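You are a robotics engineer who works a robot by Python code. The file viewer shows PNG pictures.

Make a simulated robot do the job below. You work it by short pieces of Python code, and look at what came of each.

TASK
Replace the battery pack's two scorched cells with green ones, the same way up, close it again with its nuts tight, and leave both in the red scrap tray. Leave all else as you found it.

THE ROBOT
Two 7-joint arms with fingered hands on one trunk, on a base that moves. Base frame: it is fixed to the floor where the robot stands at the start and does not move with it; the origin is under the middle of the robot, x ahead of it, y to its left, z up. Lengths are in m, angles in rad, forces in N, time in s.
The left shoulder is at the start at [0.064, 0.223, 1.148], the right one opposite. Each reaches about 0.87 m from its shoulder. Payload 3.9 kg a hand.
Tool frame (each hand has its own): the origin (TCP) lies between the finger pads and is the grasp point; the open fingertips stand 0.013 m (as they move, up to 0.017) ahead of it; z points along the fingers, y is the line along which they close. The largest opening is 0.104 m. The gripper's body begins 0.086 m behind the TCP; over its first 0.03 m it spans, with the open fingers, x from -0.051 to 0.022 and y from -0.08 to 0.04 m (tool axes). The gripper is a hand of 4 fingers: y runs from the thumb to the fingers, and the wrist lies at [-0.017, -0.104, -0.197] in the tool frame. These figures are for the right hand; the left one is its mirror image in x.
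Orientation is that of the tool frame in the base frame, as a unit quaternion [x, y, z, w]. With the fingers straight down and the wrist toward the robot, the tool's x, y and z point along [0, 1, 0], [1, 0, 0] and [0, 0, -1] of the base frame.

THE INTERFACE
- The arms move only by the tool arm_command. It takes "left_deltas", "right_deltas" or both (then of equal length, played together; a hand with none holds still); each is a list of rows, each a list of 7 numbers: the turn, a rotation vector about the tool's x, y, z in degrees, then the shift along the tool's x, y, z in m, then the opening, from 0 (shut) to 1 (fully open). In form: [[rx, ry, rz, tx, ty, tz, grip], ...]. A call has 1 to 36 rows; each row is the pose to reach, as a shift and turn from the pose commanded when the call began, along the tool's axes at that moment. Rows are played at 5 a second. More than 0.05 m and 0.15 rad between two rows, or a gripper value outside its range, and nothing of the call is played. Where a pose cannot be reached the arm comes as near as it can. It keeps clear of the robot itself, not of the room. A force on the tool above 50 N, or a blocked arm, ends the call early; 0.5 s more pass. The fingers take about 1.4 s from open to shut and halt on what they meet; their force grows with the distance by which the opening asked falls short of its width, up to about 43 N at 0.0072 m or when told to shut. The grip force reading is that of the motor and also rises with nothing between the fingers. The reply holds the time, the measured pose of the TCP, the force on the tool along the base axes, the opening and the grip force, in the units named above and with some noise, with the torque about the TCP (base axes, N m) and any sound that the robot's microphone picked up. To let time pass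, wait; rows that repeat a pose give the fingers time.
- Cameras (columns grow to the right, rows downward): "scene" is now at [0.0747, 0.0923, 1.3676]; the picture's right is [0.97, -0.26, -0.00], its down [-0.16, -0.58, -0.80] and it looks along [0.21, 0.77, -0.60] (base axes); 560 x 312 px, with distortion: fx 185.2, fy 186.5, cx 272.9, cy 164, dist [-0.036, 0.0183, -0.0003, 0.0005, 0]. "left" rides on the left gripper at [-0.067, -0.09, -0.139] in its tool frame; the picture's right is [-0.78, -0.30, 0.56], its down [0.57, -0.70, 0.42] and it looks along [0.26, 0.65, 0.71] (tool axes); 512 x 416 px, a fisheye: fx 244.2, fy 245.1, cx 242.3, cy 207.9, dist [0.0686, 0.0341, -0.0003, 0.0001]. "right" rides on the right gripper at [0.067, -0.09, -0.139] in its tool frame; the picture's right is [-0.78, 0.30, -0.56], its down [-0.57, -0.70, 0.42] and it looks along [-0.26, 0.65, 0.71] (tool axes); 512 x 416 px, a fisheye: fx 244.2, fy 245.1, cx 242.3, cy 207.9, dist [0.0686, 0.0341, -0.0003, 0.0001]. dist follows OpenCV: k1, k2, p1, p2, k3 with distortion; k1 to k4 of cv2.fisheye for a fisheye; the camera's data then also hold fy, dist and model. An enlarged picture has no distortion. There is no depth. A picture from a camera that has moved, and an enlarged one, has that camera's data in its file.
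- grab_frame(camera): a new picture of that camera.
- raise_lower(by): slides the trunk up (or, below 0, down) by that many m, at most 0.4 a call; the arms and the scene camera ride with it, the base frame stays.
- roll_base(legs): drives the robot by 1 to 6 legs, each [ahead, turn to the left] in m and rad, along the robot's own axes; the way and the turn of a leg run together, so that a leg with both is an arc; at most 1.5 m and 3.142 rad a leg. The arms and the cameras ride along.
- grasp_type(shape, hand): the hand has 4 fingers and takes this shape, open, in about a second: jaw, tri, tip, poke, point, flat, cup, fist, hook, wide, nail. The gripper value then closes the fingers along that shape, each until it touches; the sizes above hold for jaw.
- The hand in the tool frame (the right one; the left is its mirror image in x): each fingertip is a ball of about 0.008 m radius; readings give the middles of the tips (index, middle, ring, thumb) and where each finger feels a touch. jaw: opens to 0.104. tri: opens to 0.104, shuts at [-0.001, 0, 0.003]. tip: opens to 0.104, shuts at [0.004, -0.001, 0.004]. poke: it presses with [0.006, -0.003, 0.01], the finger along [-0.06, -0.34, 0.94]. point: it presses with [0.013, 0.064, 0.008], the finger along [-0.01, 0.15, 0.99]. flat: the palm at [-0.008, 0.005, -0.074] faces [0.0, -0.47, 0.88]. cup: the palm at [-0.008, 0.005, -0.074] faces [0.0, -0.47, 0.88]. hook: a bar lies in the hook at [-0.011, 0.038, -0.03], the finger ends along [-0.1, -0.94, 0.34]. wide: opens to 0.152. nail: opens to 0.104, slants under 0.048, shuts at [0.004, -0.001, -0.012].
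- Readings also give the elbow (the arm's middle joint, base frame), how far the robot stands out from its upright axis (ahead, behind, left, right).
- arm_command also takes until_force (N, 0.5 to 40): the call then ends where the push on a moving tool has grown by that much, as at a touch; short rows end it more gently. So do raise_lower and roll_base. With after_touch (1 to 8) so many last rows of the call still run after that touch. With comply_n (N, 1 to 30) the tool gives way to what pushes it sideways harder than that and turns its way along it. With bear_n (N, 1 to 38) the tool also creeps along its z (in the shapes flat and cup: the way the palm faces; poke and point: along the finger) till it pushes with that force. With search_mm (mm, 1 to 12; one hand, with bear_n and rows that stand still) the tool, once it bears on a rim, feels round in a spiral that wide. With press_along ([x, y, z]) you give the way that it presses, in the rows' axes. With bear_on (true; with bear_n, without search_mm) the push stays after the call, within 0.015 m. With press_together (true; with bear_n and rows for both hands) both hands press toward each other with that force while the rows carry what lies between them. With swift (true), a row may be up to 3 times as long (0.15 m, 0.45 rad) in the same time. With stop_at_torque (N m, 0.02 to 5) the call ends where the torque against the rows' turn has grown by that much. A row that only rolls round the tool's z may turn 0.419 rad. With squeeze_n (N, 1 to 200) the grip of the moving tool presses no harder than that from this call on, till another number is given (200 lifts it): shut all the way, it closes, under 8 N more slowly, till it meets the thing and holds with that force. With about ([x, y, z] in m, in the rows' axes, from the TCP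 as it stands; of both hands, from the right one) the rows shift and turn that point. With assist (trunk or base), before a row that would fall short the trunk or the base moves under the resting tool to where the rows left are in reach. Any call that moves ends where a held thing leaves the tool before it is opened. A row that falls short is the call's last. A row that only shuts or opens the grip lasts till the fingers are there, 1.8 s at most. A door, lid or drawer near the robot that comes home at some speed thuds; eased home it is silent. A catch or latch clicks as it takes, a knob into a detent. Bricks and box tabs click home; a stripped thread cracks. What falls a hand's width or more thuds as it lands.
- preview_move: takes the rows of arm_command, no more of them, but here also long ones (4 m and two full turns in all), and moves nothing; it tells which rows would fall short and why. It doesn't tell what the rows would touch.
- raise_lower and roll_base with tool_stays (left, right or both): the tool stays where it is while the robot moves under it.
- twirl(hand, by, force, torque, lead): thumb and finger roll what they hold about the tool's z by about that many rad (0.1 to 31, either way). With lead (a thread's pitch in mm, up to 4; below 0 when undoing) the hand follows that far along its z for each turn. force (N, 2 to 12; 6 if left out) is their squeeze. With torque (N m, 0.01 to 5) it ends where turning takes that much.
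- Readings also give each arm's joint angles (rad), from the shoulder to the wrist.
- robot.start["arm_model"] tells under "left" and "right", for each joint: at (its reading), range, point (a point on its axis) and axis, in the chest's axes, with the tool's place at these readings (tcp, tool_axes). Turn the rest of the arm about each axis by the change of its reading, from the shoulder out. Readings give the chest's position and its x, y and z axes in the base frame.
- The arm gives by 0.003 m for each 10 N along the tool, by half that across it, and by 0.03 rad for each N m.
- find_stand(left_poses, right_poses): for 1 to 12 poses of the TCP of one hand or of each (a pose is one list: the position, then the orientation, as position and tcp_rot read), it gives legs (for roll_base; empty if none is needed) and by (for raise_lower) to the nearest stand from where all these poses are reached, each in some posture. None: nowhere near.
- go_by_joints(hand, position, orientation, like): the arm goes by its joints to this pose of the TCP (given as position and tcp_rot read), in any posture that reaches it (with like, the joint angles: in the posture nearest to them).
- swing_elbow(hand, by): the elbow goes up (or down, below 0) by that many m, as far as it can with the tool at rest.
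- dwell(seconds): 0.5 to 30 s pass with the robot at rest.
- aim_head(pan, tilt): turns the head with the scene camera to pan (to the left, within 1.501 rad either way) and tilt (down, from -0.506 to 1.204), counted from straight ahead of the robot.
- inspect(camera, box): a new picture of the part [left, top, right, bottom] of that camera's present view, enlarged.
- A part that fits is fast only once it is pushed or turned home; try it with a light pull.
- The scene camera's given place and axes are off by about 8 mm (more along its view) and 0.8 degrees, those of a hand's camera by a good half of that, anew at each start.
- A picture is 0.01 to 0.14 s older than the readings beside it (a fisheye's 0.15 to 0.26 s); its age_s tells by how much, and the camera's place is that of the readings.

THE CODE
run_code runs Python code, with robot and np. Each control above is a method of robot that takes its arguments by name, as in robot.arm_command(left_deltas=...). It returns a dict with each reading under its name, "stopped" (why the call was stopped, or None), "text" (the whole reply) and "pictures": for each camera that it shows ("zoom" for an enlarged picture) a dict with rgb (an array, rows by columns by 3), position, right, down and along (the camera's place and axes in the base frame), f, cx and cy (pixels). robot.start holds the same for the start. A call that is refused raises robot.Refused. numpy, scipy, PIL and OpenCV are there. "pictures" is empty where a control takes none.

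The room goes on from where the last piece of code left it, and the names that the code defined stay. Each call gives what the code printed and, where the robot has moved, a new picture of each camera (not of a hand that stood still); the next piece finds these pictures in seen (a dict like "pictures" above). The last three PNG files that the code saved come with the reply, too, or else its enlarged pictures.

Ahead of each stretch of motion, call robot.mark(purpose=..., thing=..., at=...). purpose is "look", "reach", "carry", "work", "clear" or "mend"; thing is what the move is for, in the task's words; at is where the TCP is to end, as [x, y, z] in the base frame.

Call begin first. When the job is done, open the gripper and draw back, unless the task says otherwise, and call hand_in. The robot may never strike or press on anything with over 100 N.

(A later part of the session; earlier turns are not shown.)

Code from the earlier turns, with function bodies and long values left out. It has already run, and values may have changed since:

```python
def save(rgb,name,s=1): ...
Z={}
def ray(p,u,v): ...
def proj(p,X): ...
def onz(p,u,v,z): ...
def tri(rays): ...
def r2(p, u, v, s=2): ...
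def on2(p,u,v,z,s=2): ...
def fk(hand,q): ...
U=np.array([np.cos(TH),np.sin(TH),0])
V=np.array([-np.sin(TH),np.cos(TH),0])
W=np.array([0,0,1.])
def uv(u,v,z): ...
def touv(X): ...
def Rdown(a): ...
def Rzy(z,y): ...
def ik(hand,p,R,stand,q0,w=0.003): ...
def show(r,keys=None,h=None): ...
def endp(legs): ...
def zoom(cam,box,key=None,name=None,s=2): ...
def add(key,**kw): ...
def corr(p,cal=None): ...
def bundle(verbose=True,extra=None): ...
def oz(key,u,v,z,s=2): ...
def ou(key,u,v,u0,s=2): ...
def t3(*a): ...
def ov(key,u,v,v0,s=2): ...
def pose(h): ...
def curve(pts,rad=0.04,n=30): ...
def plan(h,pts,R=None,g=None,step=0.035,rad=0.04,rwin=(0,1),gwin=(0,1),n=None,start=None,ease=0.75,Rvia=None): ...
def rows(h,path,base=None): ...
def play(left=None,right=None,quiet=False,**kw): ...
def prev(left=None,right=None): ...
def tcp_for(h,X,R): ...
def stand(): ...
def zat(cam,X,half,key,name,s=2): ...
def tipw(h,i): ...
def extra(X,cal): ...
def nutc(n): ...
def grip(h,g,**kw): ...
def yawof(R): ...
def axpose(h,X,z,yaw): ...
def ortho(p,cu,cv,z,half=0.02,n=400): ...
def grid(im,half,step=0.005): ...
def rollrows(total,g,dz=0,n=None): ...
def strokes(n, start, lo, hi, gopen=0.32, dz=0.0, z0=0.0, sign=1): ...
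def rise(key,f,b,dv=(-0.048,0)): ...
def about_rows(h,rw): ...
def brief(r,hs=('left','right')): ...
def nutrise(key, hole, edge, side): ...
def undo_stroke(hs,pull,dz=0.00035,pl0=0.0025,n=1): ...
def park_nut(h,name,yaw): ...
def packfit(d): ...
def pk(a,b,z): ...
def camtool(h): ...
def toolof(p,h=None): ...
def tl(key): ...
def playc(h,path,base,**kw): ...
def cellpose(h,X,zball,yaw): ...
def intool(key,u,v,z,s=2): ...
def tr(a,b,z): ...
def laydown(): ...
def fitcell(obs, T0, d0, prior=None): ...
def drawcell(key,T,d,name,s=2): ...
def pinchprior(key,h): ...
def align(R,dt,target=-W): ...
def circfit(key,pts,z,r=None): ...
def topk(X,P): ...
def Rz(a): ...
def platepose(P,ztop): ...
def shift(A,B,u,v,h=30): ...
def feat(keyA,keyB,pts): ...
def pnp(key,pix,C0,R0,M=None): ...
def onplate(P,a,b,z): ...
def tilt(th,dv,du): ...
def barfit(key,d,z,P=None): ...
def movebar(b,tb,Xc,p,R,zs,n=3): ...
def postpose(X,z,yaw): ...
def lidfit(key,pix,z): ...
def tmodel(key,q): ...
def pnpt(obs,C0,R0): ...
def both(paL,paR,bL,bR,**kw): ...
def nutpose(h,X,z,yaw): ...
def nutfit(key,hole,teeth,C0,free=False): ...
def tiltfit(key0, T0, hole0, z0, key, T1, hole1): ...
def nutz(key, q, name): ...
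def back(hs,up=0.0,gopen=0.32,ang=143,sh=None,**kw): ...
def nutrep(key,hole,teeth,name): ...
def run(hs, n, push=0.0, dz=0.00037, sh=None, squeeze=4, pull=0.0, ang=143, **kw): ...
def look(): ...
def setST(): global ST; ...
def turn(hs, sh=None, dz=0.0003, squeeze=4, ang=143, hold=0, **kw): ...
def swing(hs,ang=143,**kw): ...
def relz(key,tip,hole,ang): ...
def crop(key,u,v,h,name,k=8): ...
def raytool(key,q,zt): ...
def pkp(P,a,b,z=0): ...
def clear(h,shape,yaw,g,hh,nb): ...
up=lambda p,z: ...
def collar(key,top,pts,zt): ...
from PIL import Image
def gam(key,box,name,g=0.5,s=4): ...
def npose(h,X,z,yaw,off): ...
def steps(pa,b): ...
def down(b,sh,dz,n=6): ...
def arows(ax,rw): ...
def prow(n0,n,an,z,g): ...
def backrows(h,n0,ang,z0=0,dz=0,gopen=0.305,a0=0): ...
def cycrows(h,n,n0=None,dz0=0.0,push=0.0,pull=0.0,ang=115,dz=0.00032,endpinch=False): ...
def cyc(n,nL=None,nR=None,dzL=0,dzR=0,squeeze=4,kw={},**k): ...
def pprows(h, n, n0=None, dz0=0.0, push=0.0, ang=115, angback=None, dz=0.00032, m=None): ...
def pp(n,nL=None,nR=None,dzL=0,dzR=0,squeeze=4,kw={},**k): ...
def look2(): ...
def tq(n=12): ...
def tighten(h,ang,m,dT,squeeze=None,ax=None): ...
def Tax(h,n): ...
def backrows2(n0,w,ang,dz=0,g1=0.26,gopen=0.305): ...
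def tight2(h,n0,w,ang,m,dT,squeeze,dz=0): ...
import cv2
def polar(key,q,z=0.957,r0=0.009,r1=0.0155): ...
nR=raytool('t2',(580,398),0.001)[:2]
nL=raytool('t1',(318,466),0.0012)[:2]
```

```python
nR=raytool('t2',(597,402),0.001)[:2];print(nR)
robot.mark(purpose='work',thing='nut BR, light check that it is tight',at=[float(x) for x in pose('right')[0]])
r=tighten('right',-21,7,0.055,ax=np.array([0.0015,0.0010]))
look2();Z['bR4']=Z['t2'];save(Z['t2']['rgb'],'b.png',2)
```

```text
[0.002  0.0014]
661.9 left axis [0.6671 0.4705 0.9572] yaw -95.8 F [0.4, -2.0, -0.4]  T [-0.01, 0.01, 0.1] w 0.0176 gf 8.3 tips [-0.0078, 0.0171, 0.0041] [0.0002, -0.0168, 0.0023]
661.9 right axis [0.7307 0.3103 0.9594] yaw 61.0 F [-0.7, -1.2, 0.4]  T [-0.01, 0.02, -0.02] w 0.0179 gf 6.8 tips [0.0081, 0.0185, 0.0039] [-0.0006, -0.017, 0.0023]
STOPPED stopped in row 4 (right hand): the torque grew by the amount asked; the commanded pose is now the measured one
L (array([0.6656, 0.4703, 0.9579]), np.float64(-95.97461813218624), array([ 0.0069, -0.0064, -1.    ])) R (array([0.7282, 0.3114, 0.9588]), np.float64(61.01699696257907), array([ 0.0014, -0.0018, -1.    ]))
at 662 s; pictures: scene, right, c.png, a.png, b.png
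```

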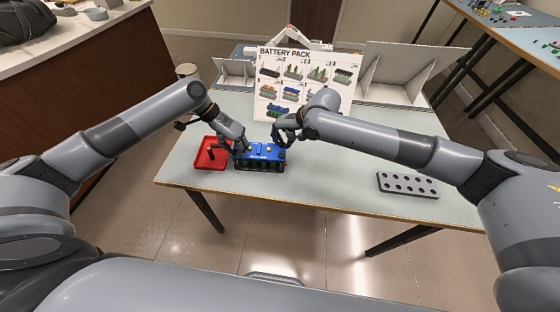

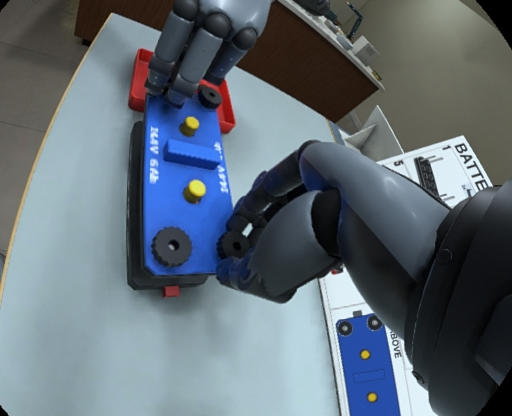

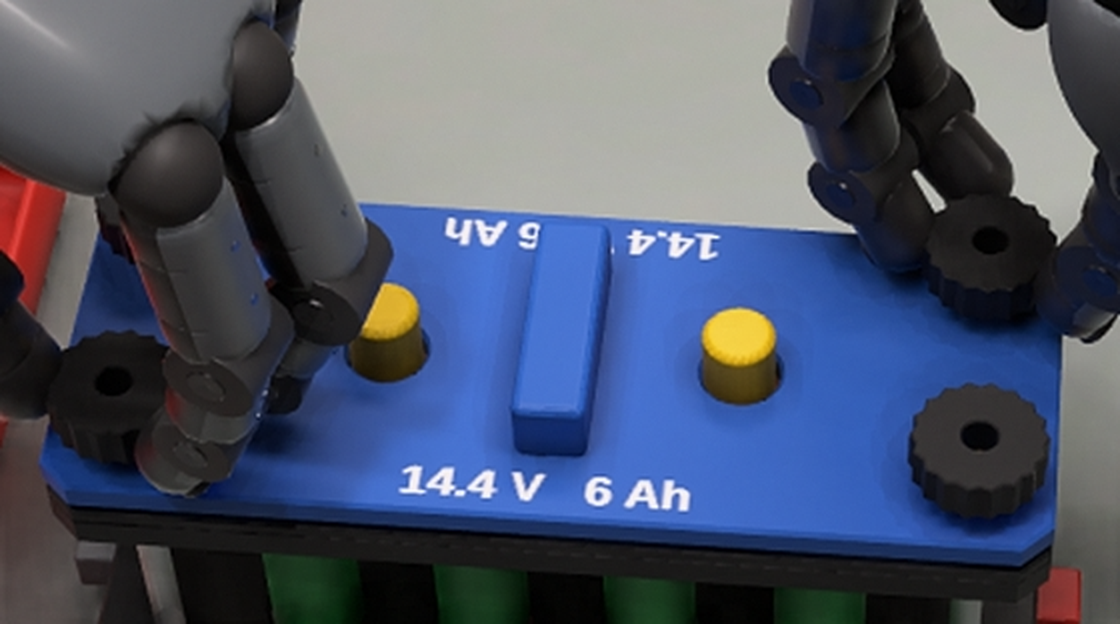

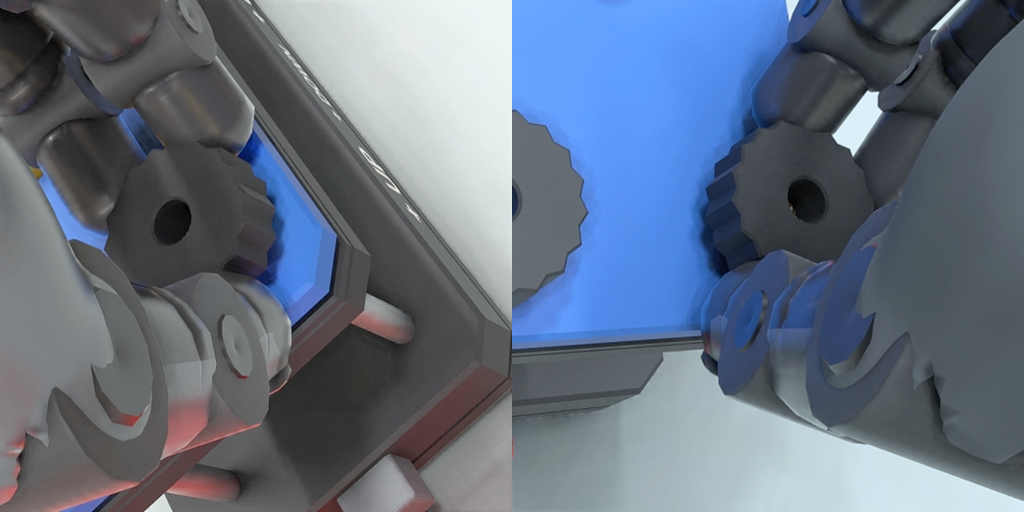

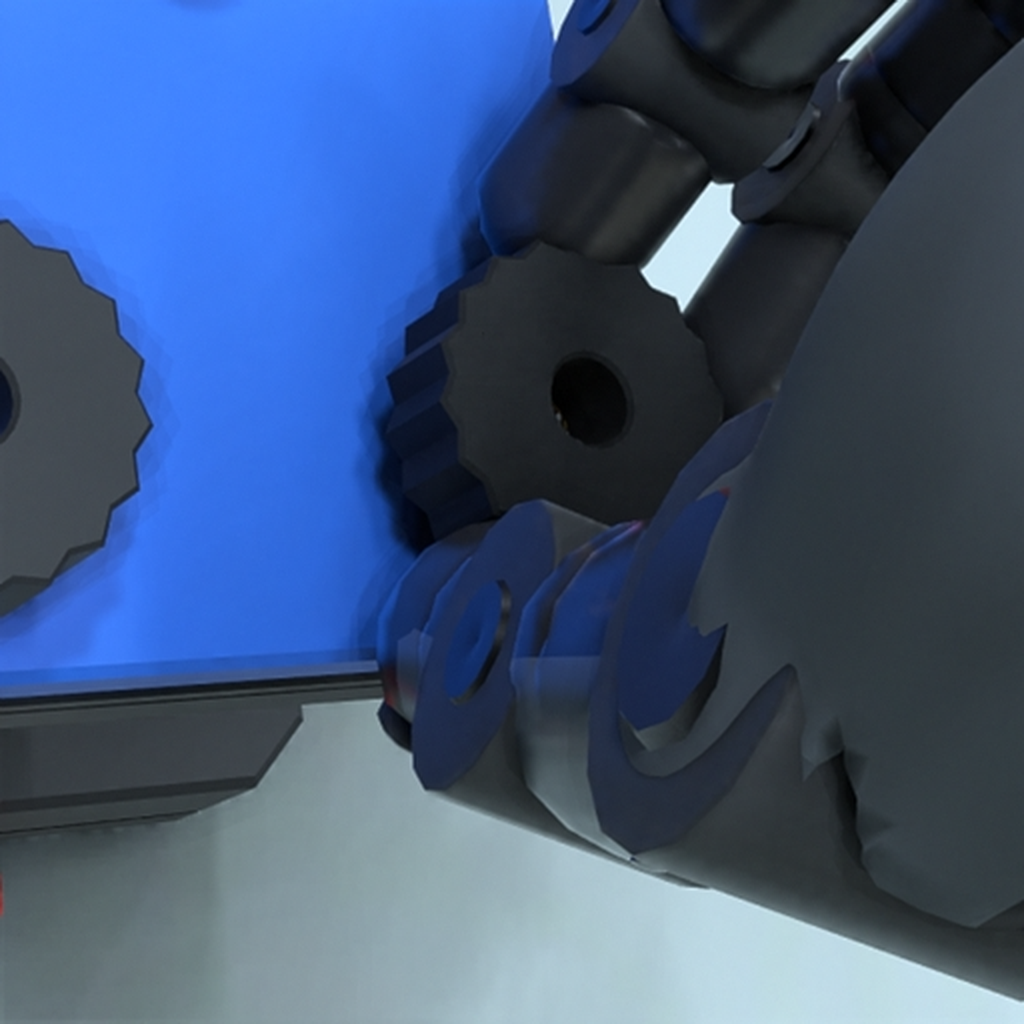

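```python
Image.fromarray(np.vstack([polar('bR2',(583,397)),polar('bR3',(597,402)),polar('bR4',(593,399)),polar('bL2',(318,466)),polar('bL3',(344,442)),polar('t1',(344,442))])).save('b.png')
```

```text
at 662 s; pictures: b.png
```

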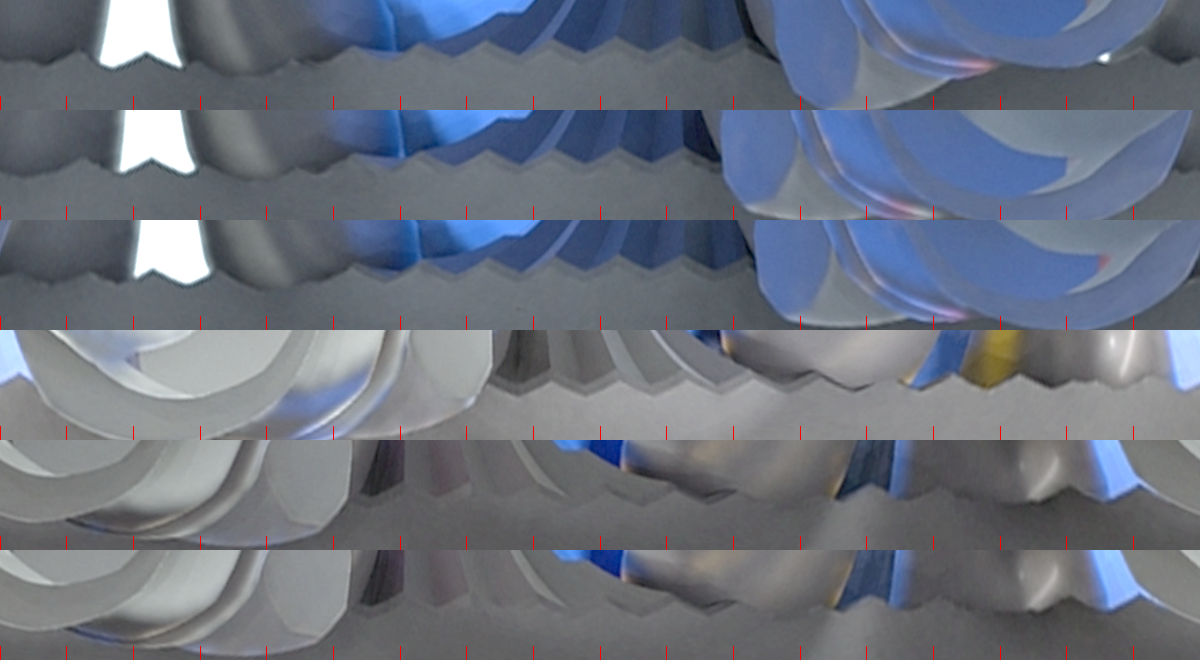

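```python
robot.mark(purpose='work',thing='nut BR',at=[float(x) for x in pose('right')[0]])
r=tighten('right',20,6,0.16,ax=np.array([0.0015,0.0008]))
look2();Z['bR5']=Z['t2'];save(Z['t2']['rgb'],'b.png',2)
```

```text
663.5 left axis [0.667  0.4707 0.9573] yaw -95.8 F [0.8, -2.5, -0.1]  T [-0.02, -0.01, 0.1] w 0.0176 gf 7.7 tips [-0.0078, 0.0171, 0.0041] [0.0002, -0.0168, 0.0023]
663.5 right axis [0.7291 0.3102 0.9601] yaw 40.9 F [-0.4, -0.1, -0.2]  T [0.0, 0.02, 0.07] w 0.017 gf 7.9 tips [0.0081, 0.0185, 0.0039] [-0.0011, -0.0167, 0.0027]
L (array([0.6655, 0.4705, 0.958 ]), np.float64(-95.98118036670537), array([ 0.0074, -0.0072, -0.9999])) R (array([0.726 , 0.3135, 0.9591]), np.float64(40.92192269175959), array([ 0.0047,  0.001 , -1.    ]))
at 663 s; pictures: scene, right, c.png, a.png, b.png
```

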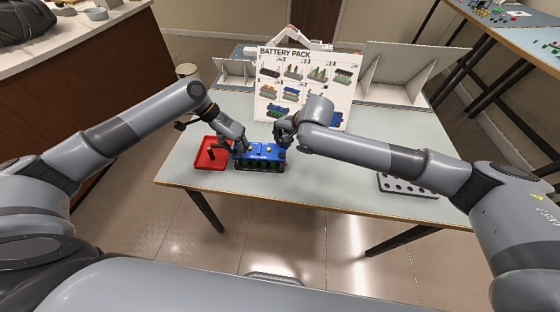

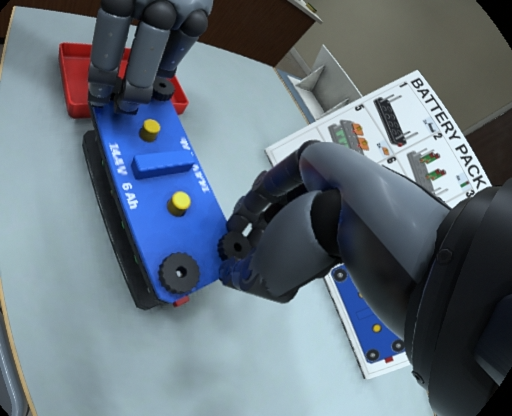

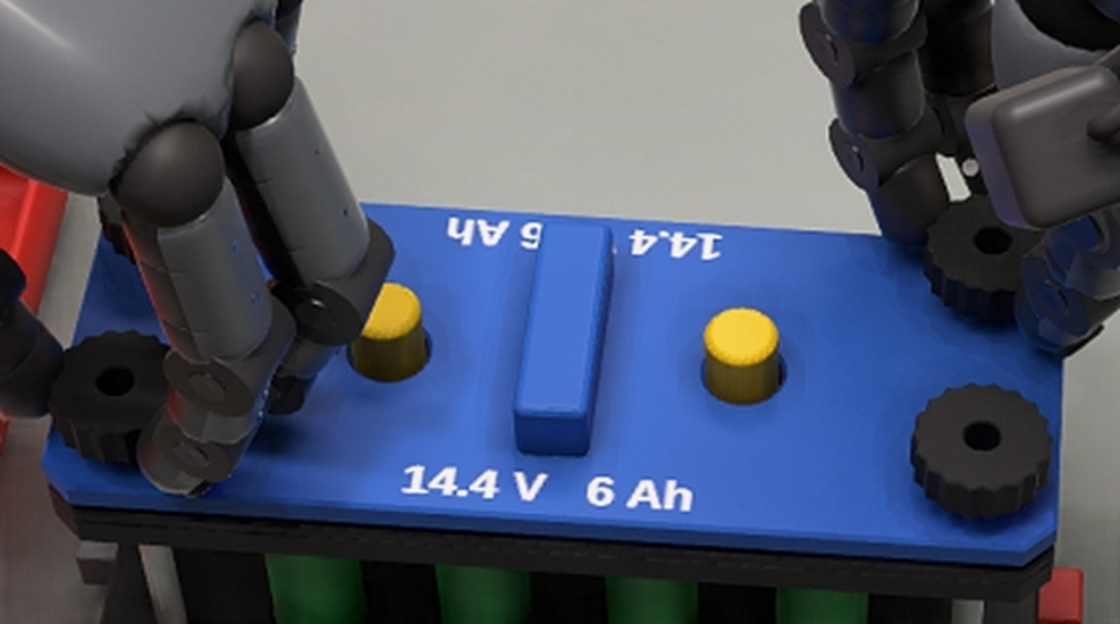

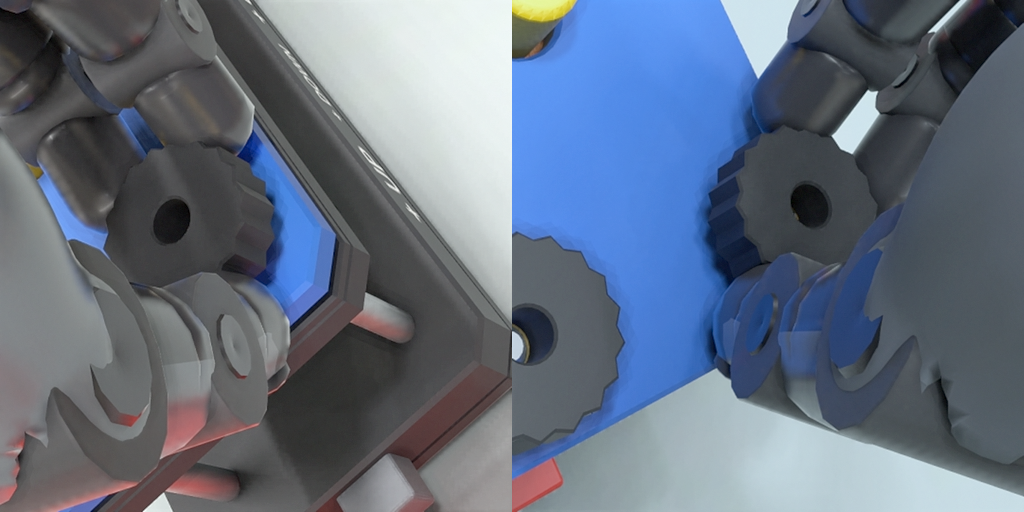

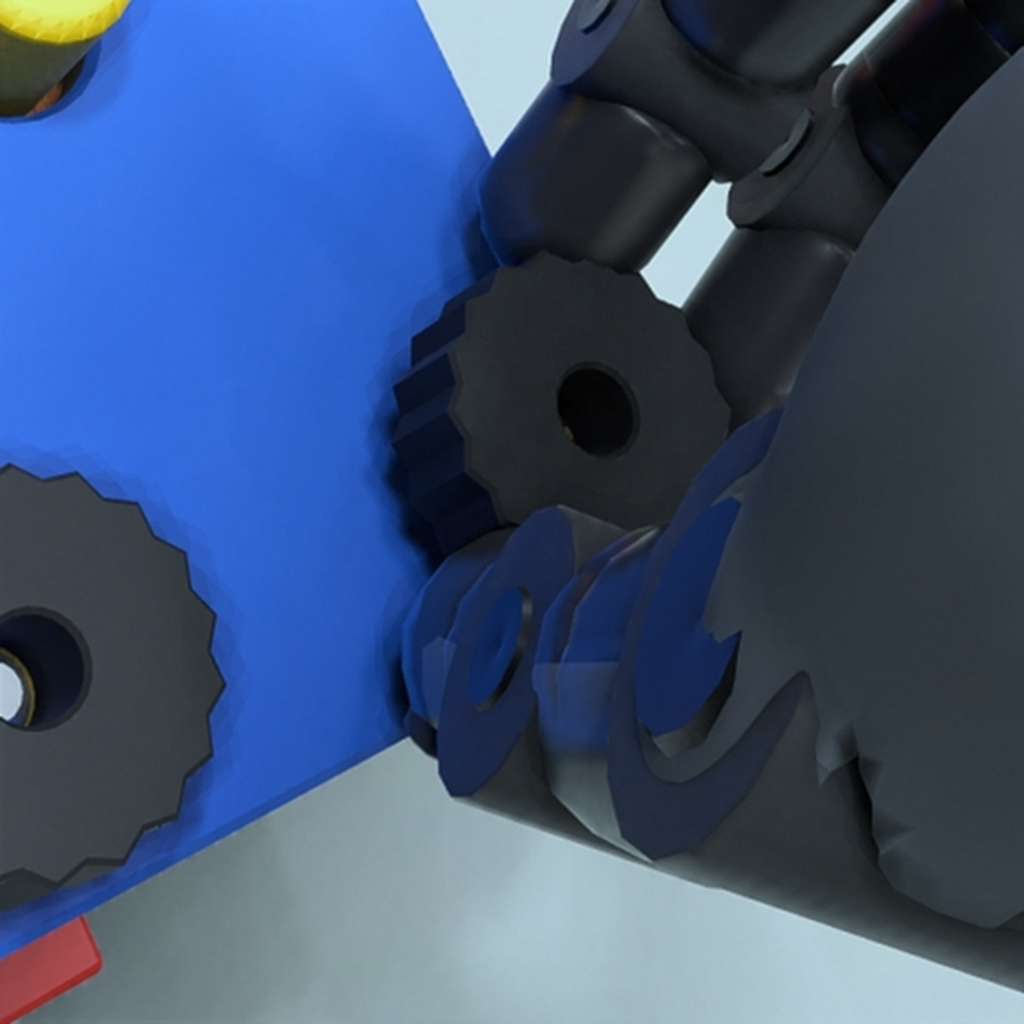

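```python
zat('right',pk(-0.024,-0.08,0.957),16,'d2','a.png')
save(Z['l4']['rgb'],'b.png',2);save(Z['m1']['rgb'],'c.png',2)
for k in('l4','m0','m1','d2'): print(k,Z[k]['cam'],touv(np.array(Z[k]['position'])),Z[k]['f'])
```

```text
l4 left [0.5986 0.553  1.1426] 769.0
m0 right [0.6832 0.1975 1.0991] 950.7
m1 right [0.7074 0.2033 1.0988] 948.1
d2 right [0.6131 0.3053 1.0985] 1910.0
at 663 s; pictures: a.png, b.png, c.png
```

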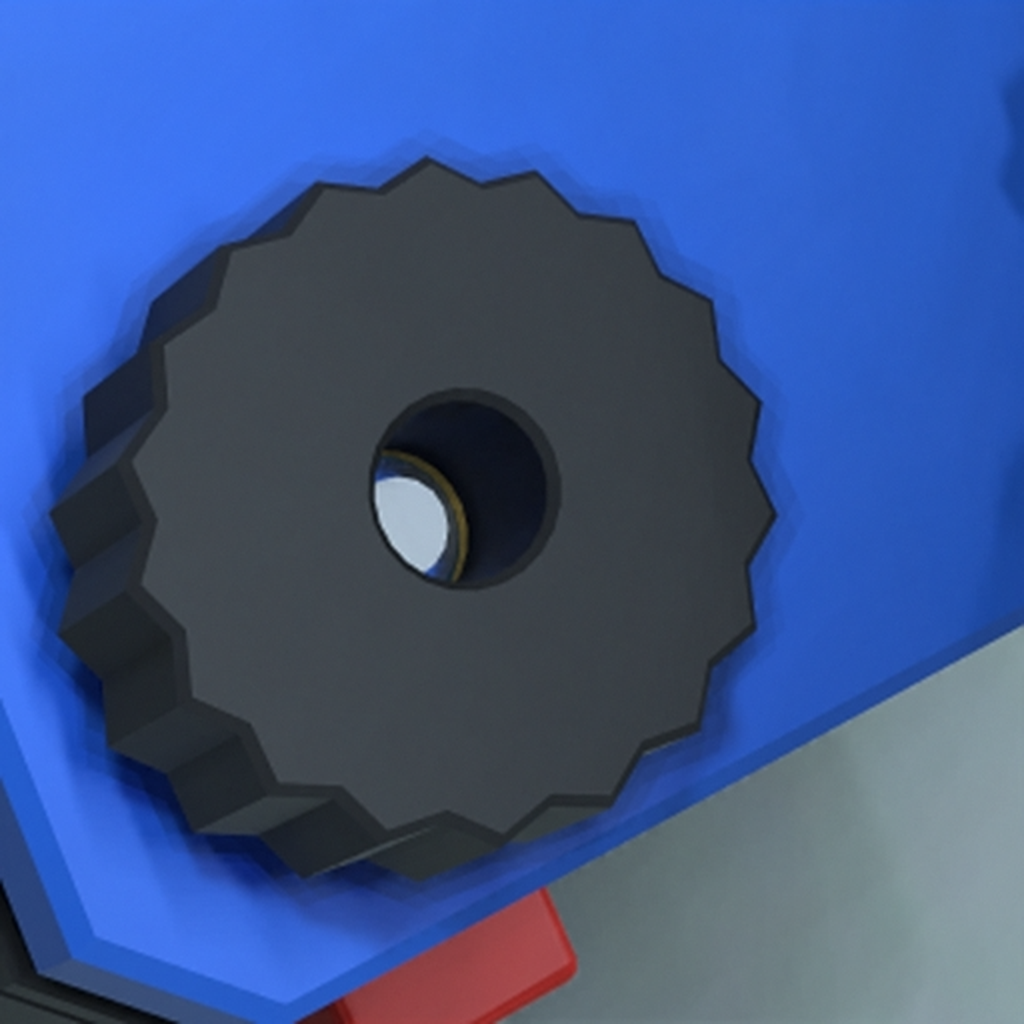

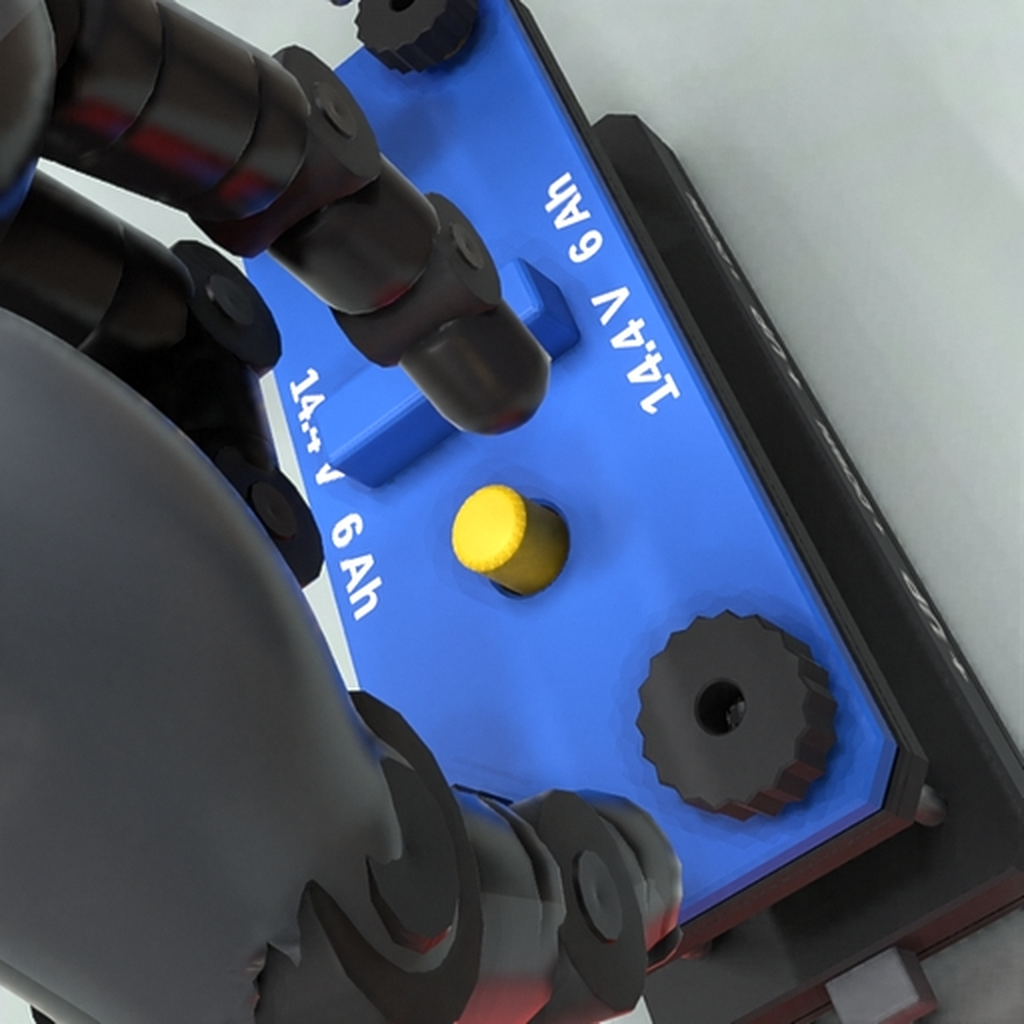

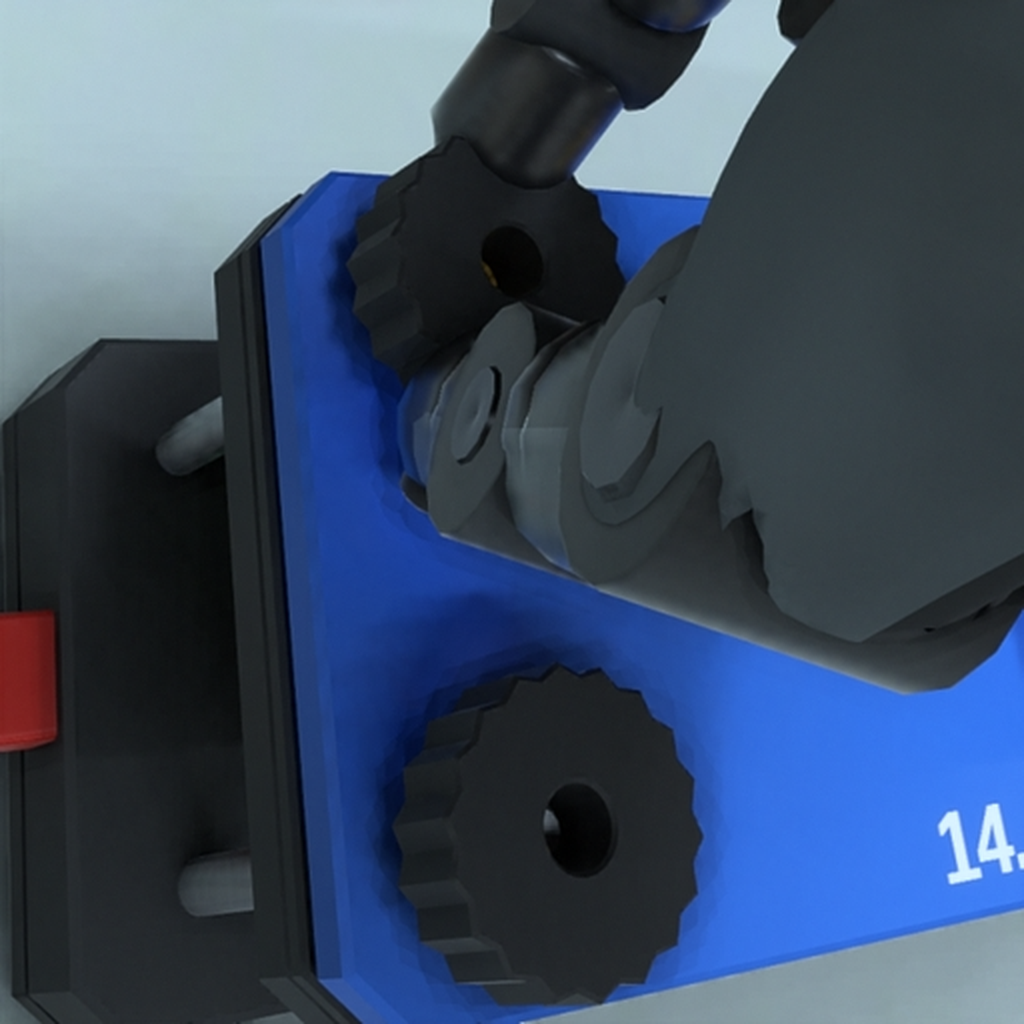

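```python
def bore(key,q,z=0.957):
    c=corr(Z[key]);X=on2(c,q[0],q[1],z,2);o=np.array(c['position']);d=X-o;e=np.r_[d[:2],0];tn=np.linalg.norm(e)/-d[2];e/=np.linalg.norm(e);f=np.cross(W,e)
    g=np.linspace(-0.005,0.005,400);P=X+g[None,:,None]*e+g[:,None,None]*f
    D=P-o;zc=D@np.array(c['along'])
    mx=(c['f']*(D@np.array(c['right']))/zc+c['cx']).astype(np.float32);my=(c['f']*(D@np.array(c['down']))/zc+c['cy']).astype(np.float32)
    im=cv2.remap(np.ascontiguousarray(Z[key]['rgb']),mx,my,cv2.INTER_CUBIC);im=((im/255.)**0.5*255).astype(np.uint8)
    for a in range(0,400,40): im[-10:,a]=(255,0,0)
    print(key,'tan',round(tn,3));return im
save(Z['m0']['rgb'],'b.png',2)
Image.fromarray(np.hstack([bore('d2',(465,489)),bore('l4',(720,706)),bore('m1',(581,828))])).save('a.png')
```

```text
d2 tan 0.456
l4 tan 0.573
m1 tan 0.688
at 663 s; pictures: b.png, a.png
```

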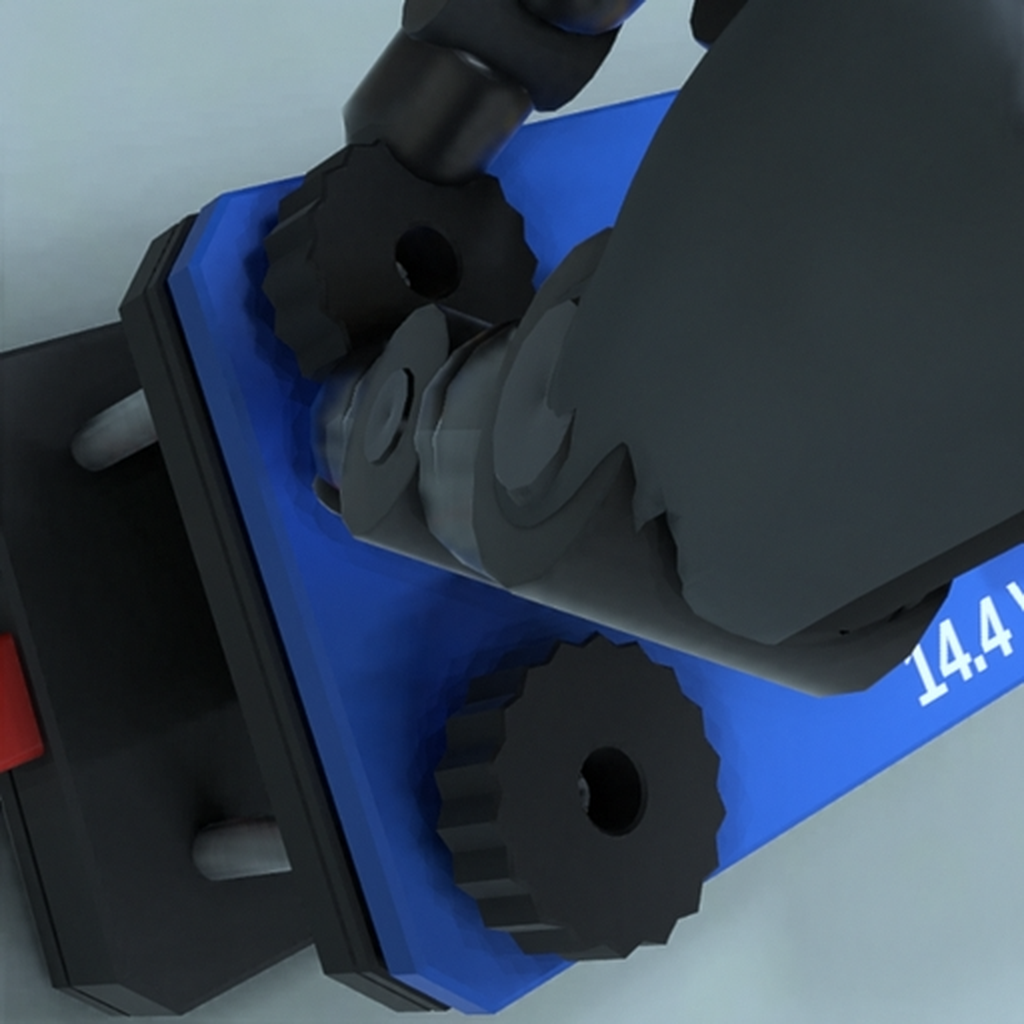

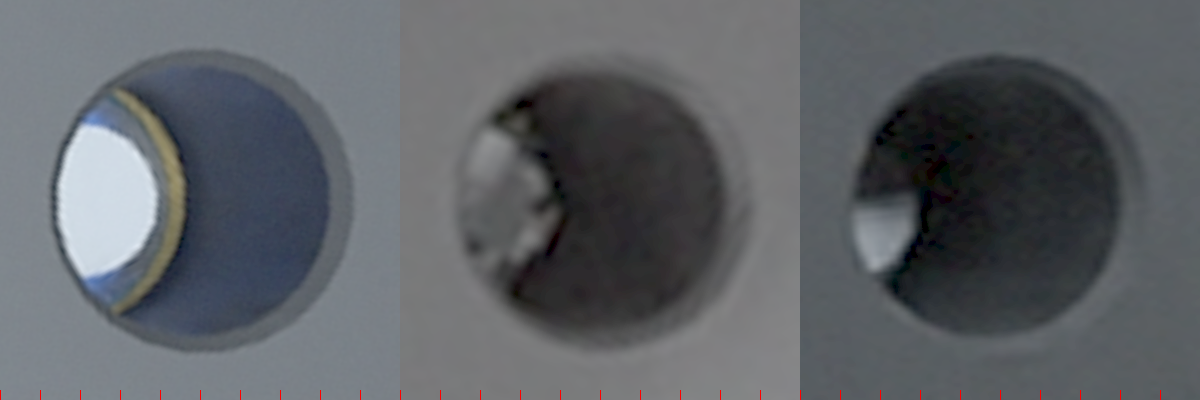

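```python
from PIL import ImageDraw
keys=[k for k in Z if isinstance(Z[k],dict) and 'rgb' in Z[k]];print(len(keys))
def sheet(ks,name,cols=9,w=170):
    rows_=(len(ks)+cols-1)//cols;im=Image.new('RGB',(cols*w,rows_*w));d=ImageDraw.Draw(im)
    for i,k in enumerate(ks):
        t=Image.fromarray(Z[k]['rgb']);t.thumbnail((w,w));im.paste(t,((i%cols)*w,(i//cols)*w));d.rectangle([(i%cols)*w,(i//cols)*w,(i%cols)*w+50,(i//cols)*w+12],fill=(0,0,0));d.text(((i%cols)*w+2,(i//cols)*w),str(k),fill=(255,255,0))
    im.save(name)
n=(len(keys)+2)//3
sheet(keys[:n],'a.png');sheet(keys[n:2*n],'b.png');sheet(keys[2*n:],'c.png')
```

```text
92
at 663 s; pictures: a.png, b.png, c.png
```

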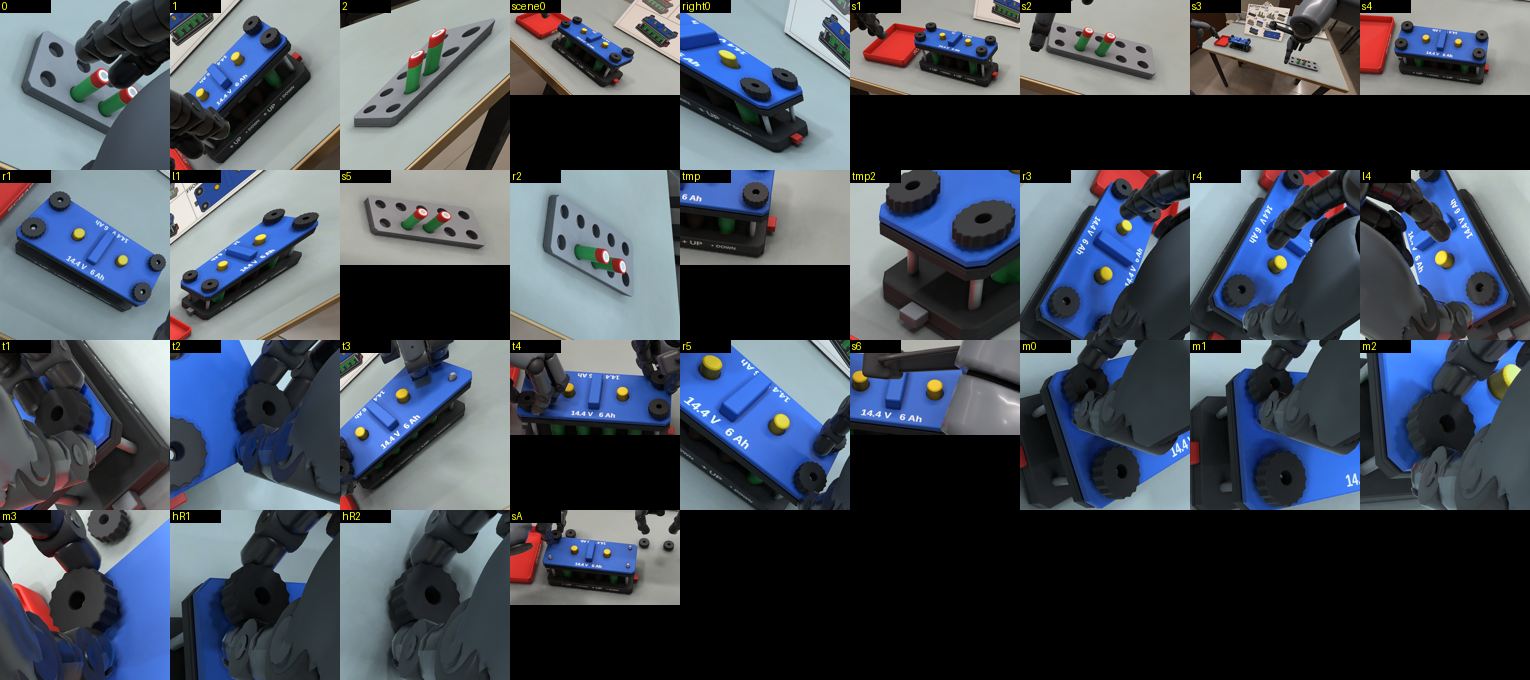

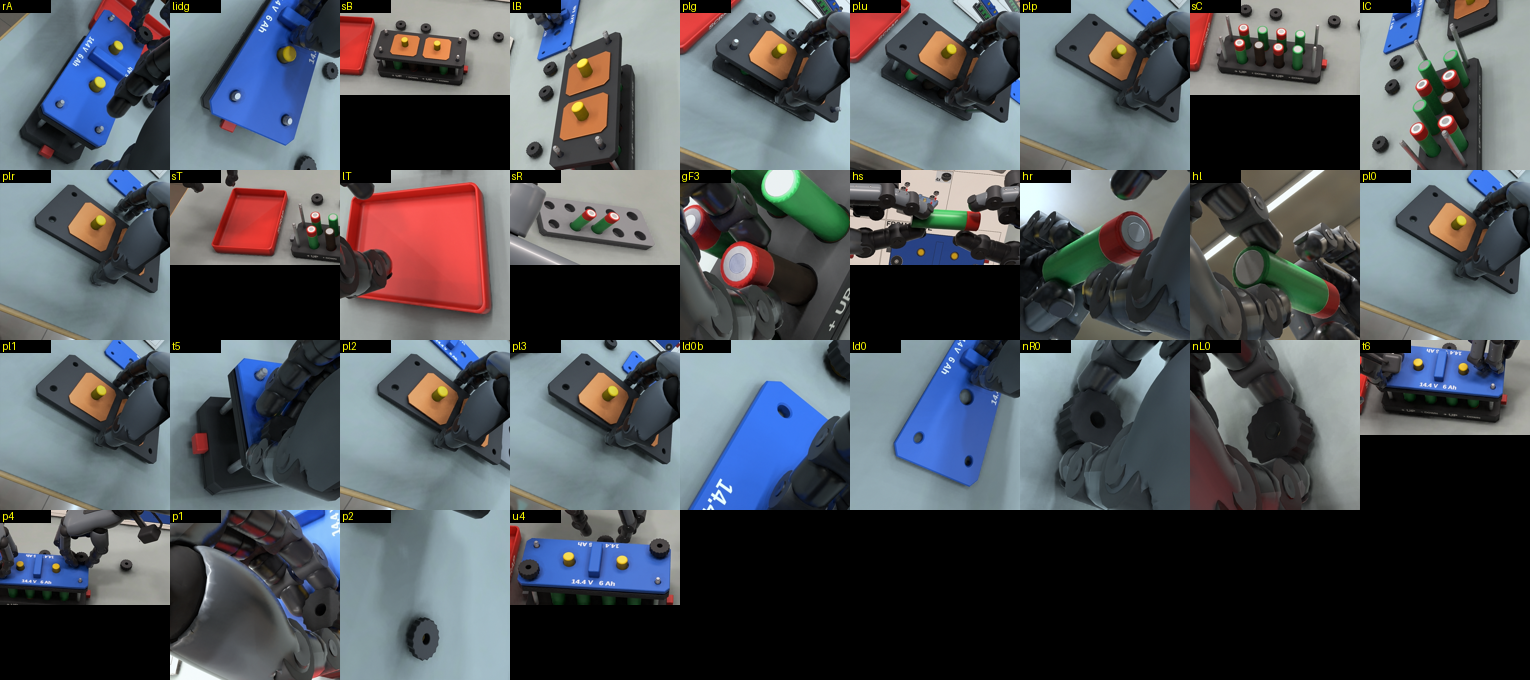

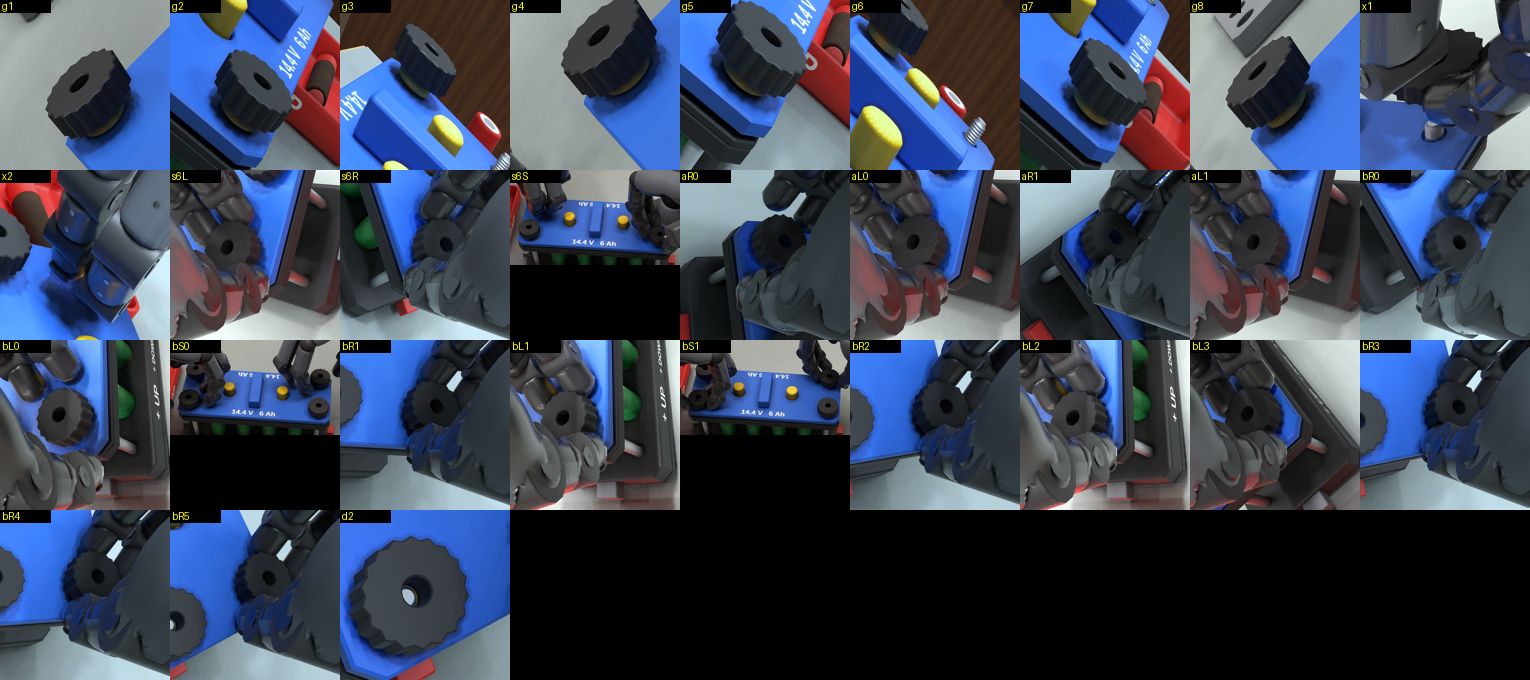

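```python
save(Z['tmp2']['rgb'],'a.png',2);save(Z['right0']['rgb'],'b.png',2);save(Z['rA']['rgb'],'c.png',2)
for k in('tmp2','right0','rA','l1','r1','lidg','t3','t5','g5','g6','x1'): print(k,Z[k]['cam'],touv(np.array(Z[k]['position'])),Z[k]['f'])
```

```text
tmp2 left [0.42   0.6992 1.31  ] 1865.9
right0 right [0.4028 0.0638 1.2236] 596.5
rA right [0.6315 0.1673 1.1675] 788.1
l1 left [0.42   0.6992 1.31  ] 524.2
r1 right [0.5449 0.4066 1.3231] 795.2
lidg right [0.6221 0.2968 1.0971] 500.7
t3 left [0.5642 0.4093 1.1012] 431.2
t5 right [0.7535 0.2018 1.1004] 897.1
g5 right [0.7321 0.1269 1.0336] 1910.0
g6 right [0.7305 0.1294 1.0159] 1910.0
x1 left [0.6056 0.438  1.122 ] 1247.7
at 663 s; pictures: a.png, b.png, c.png
```

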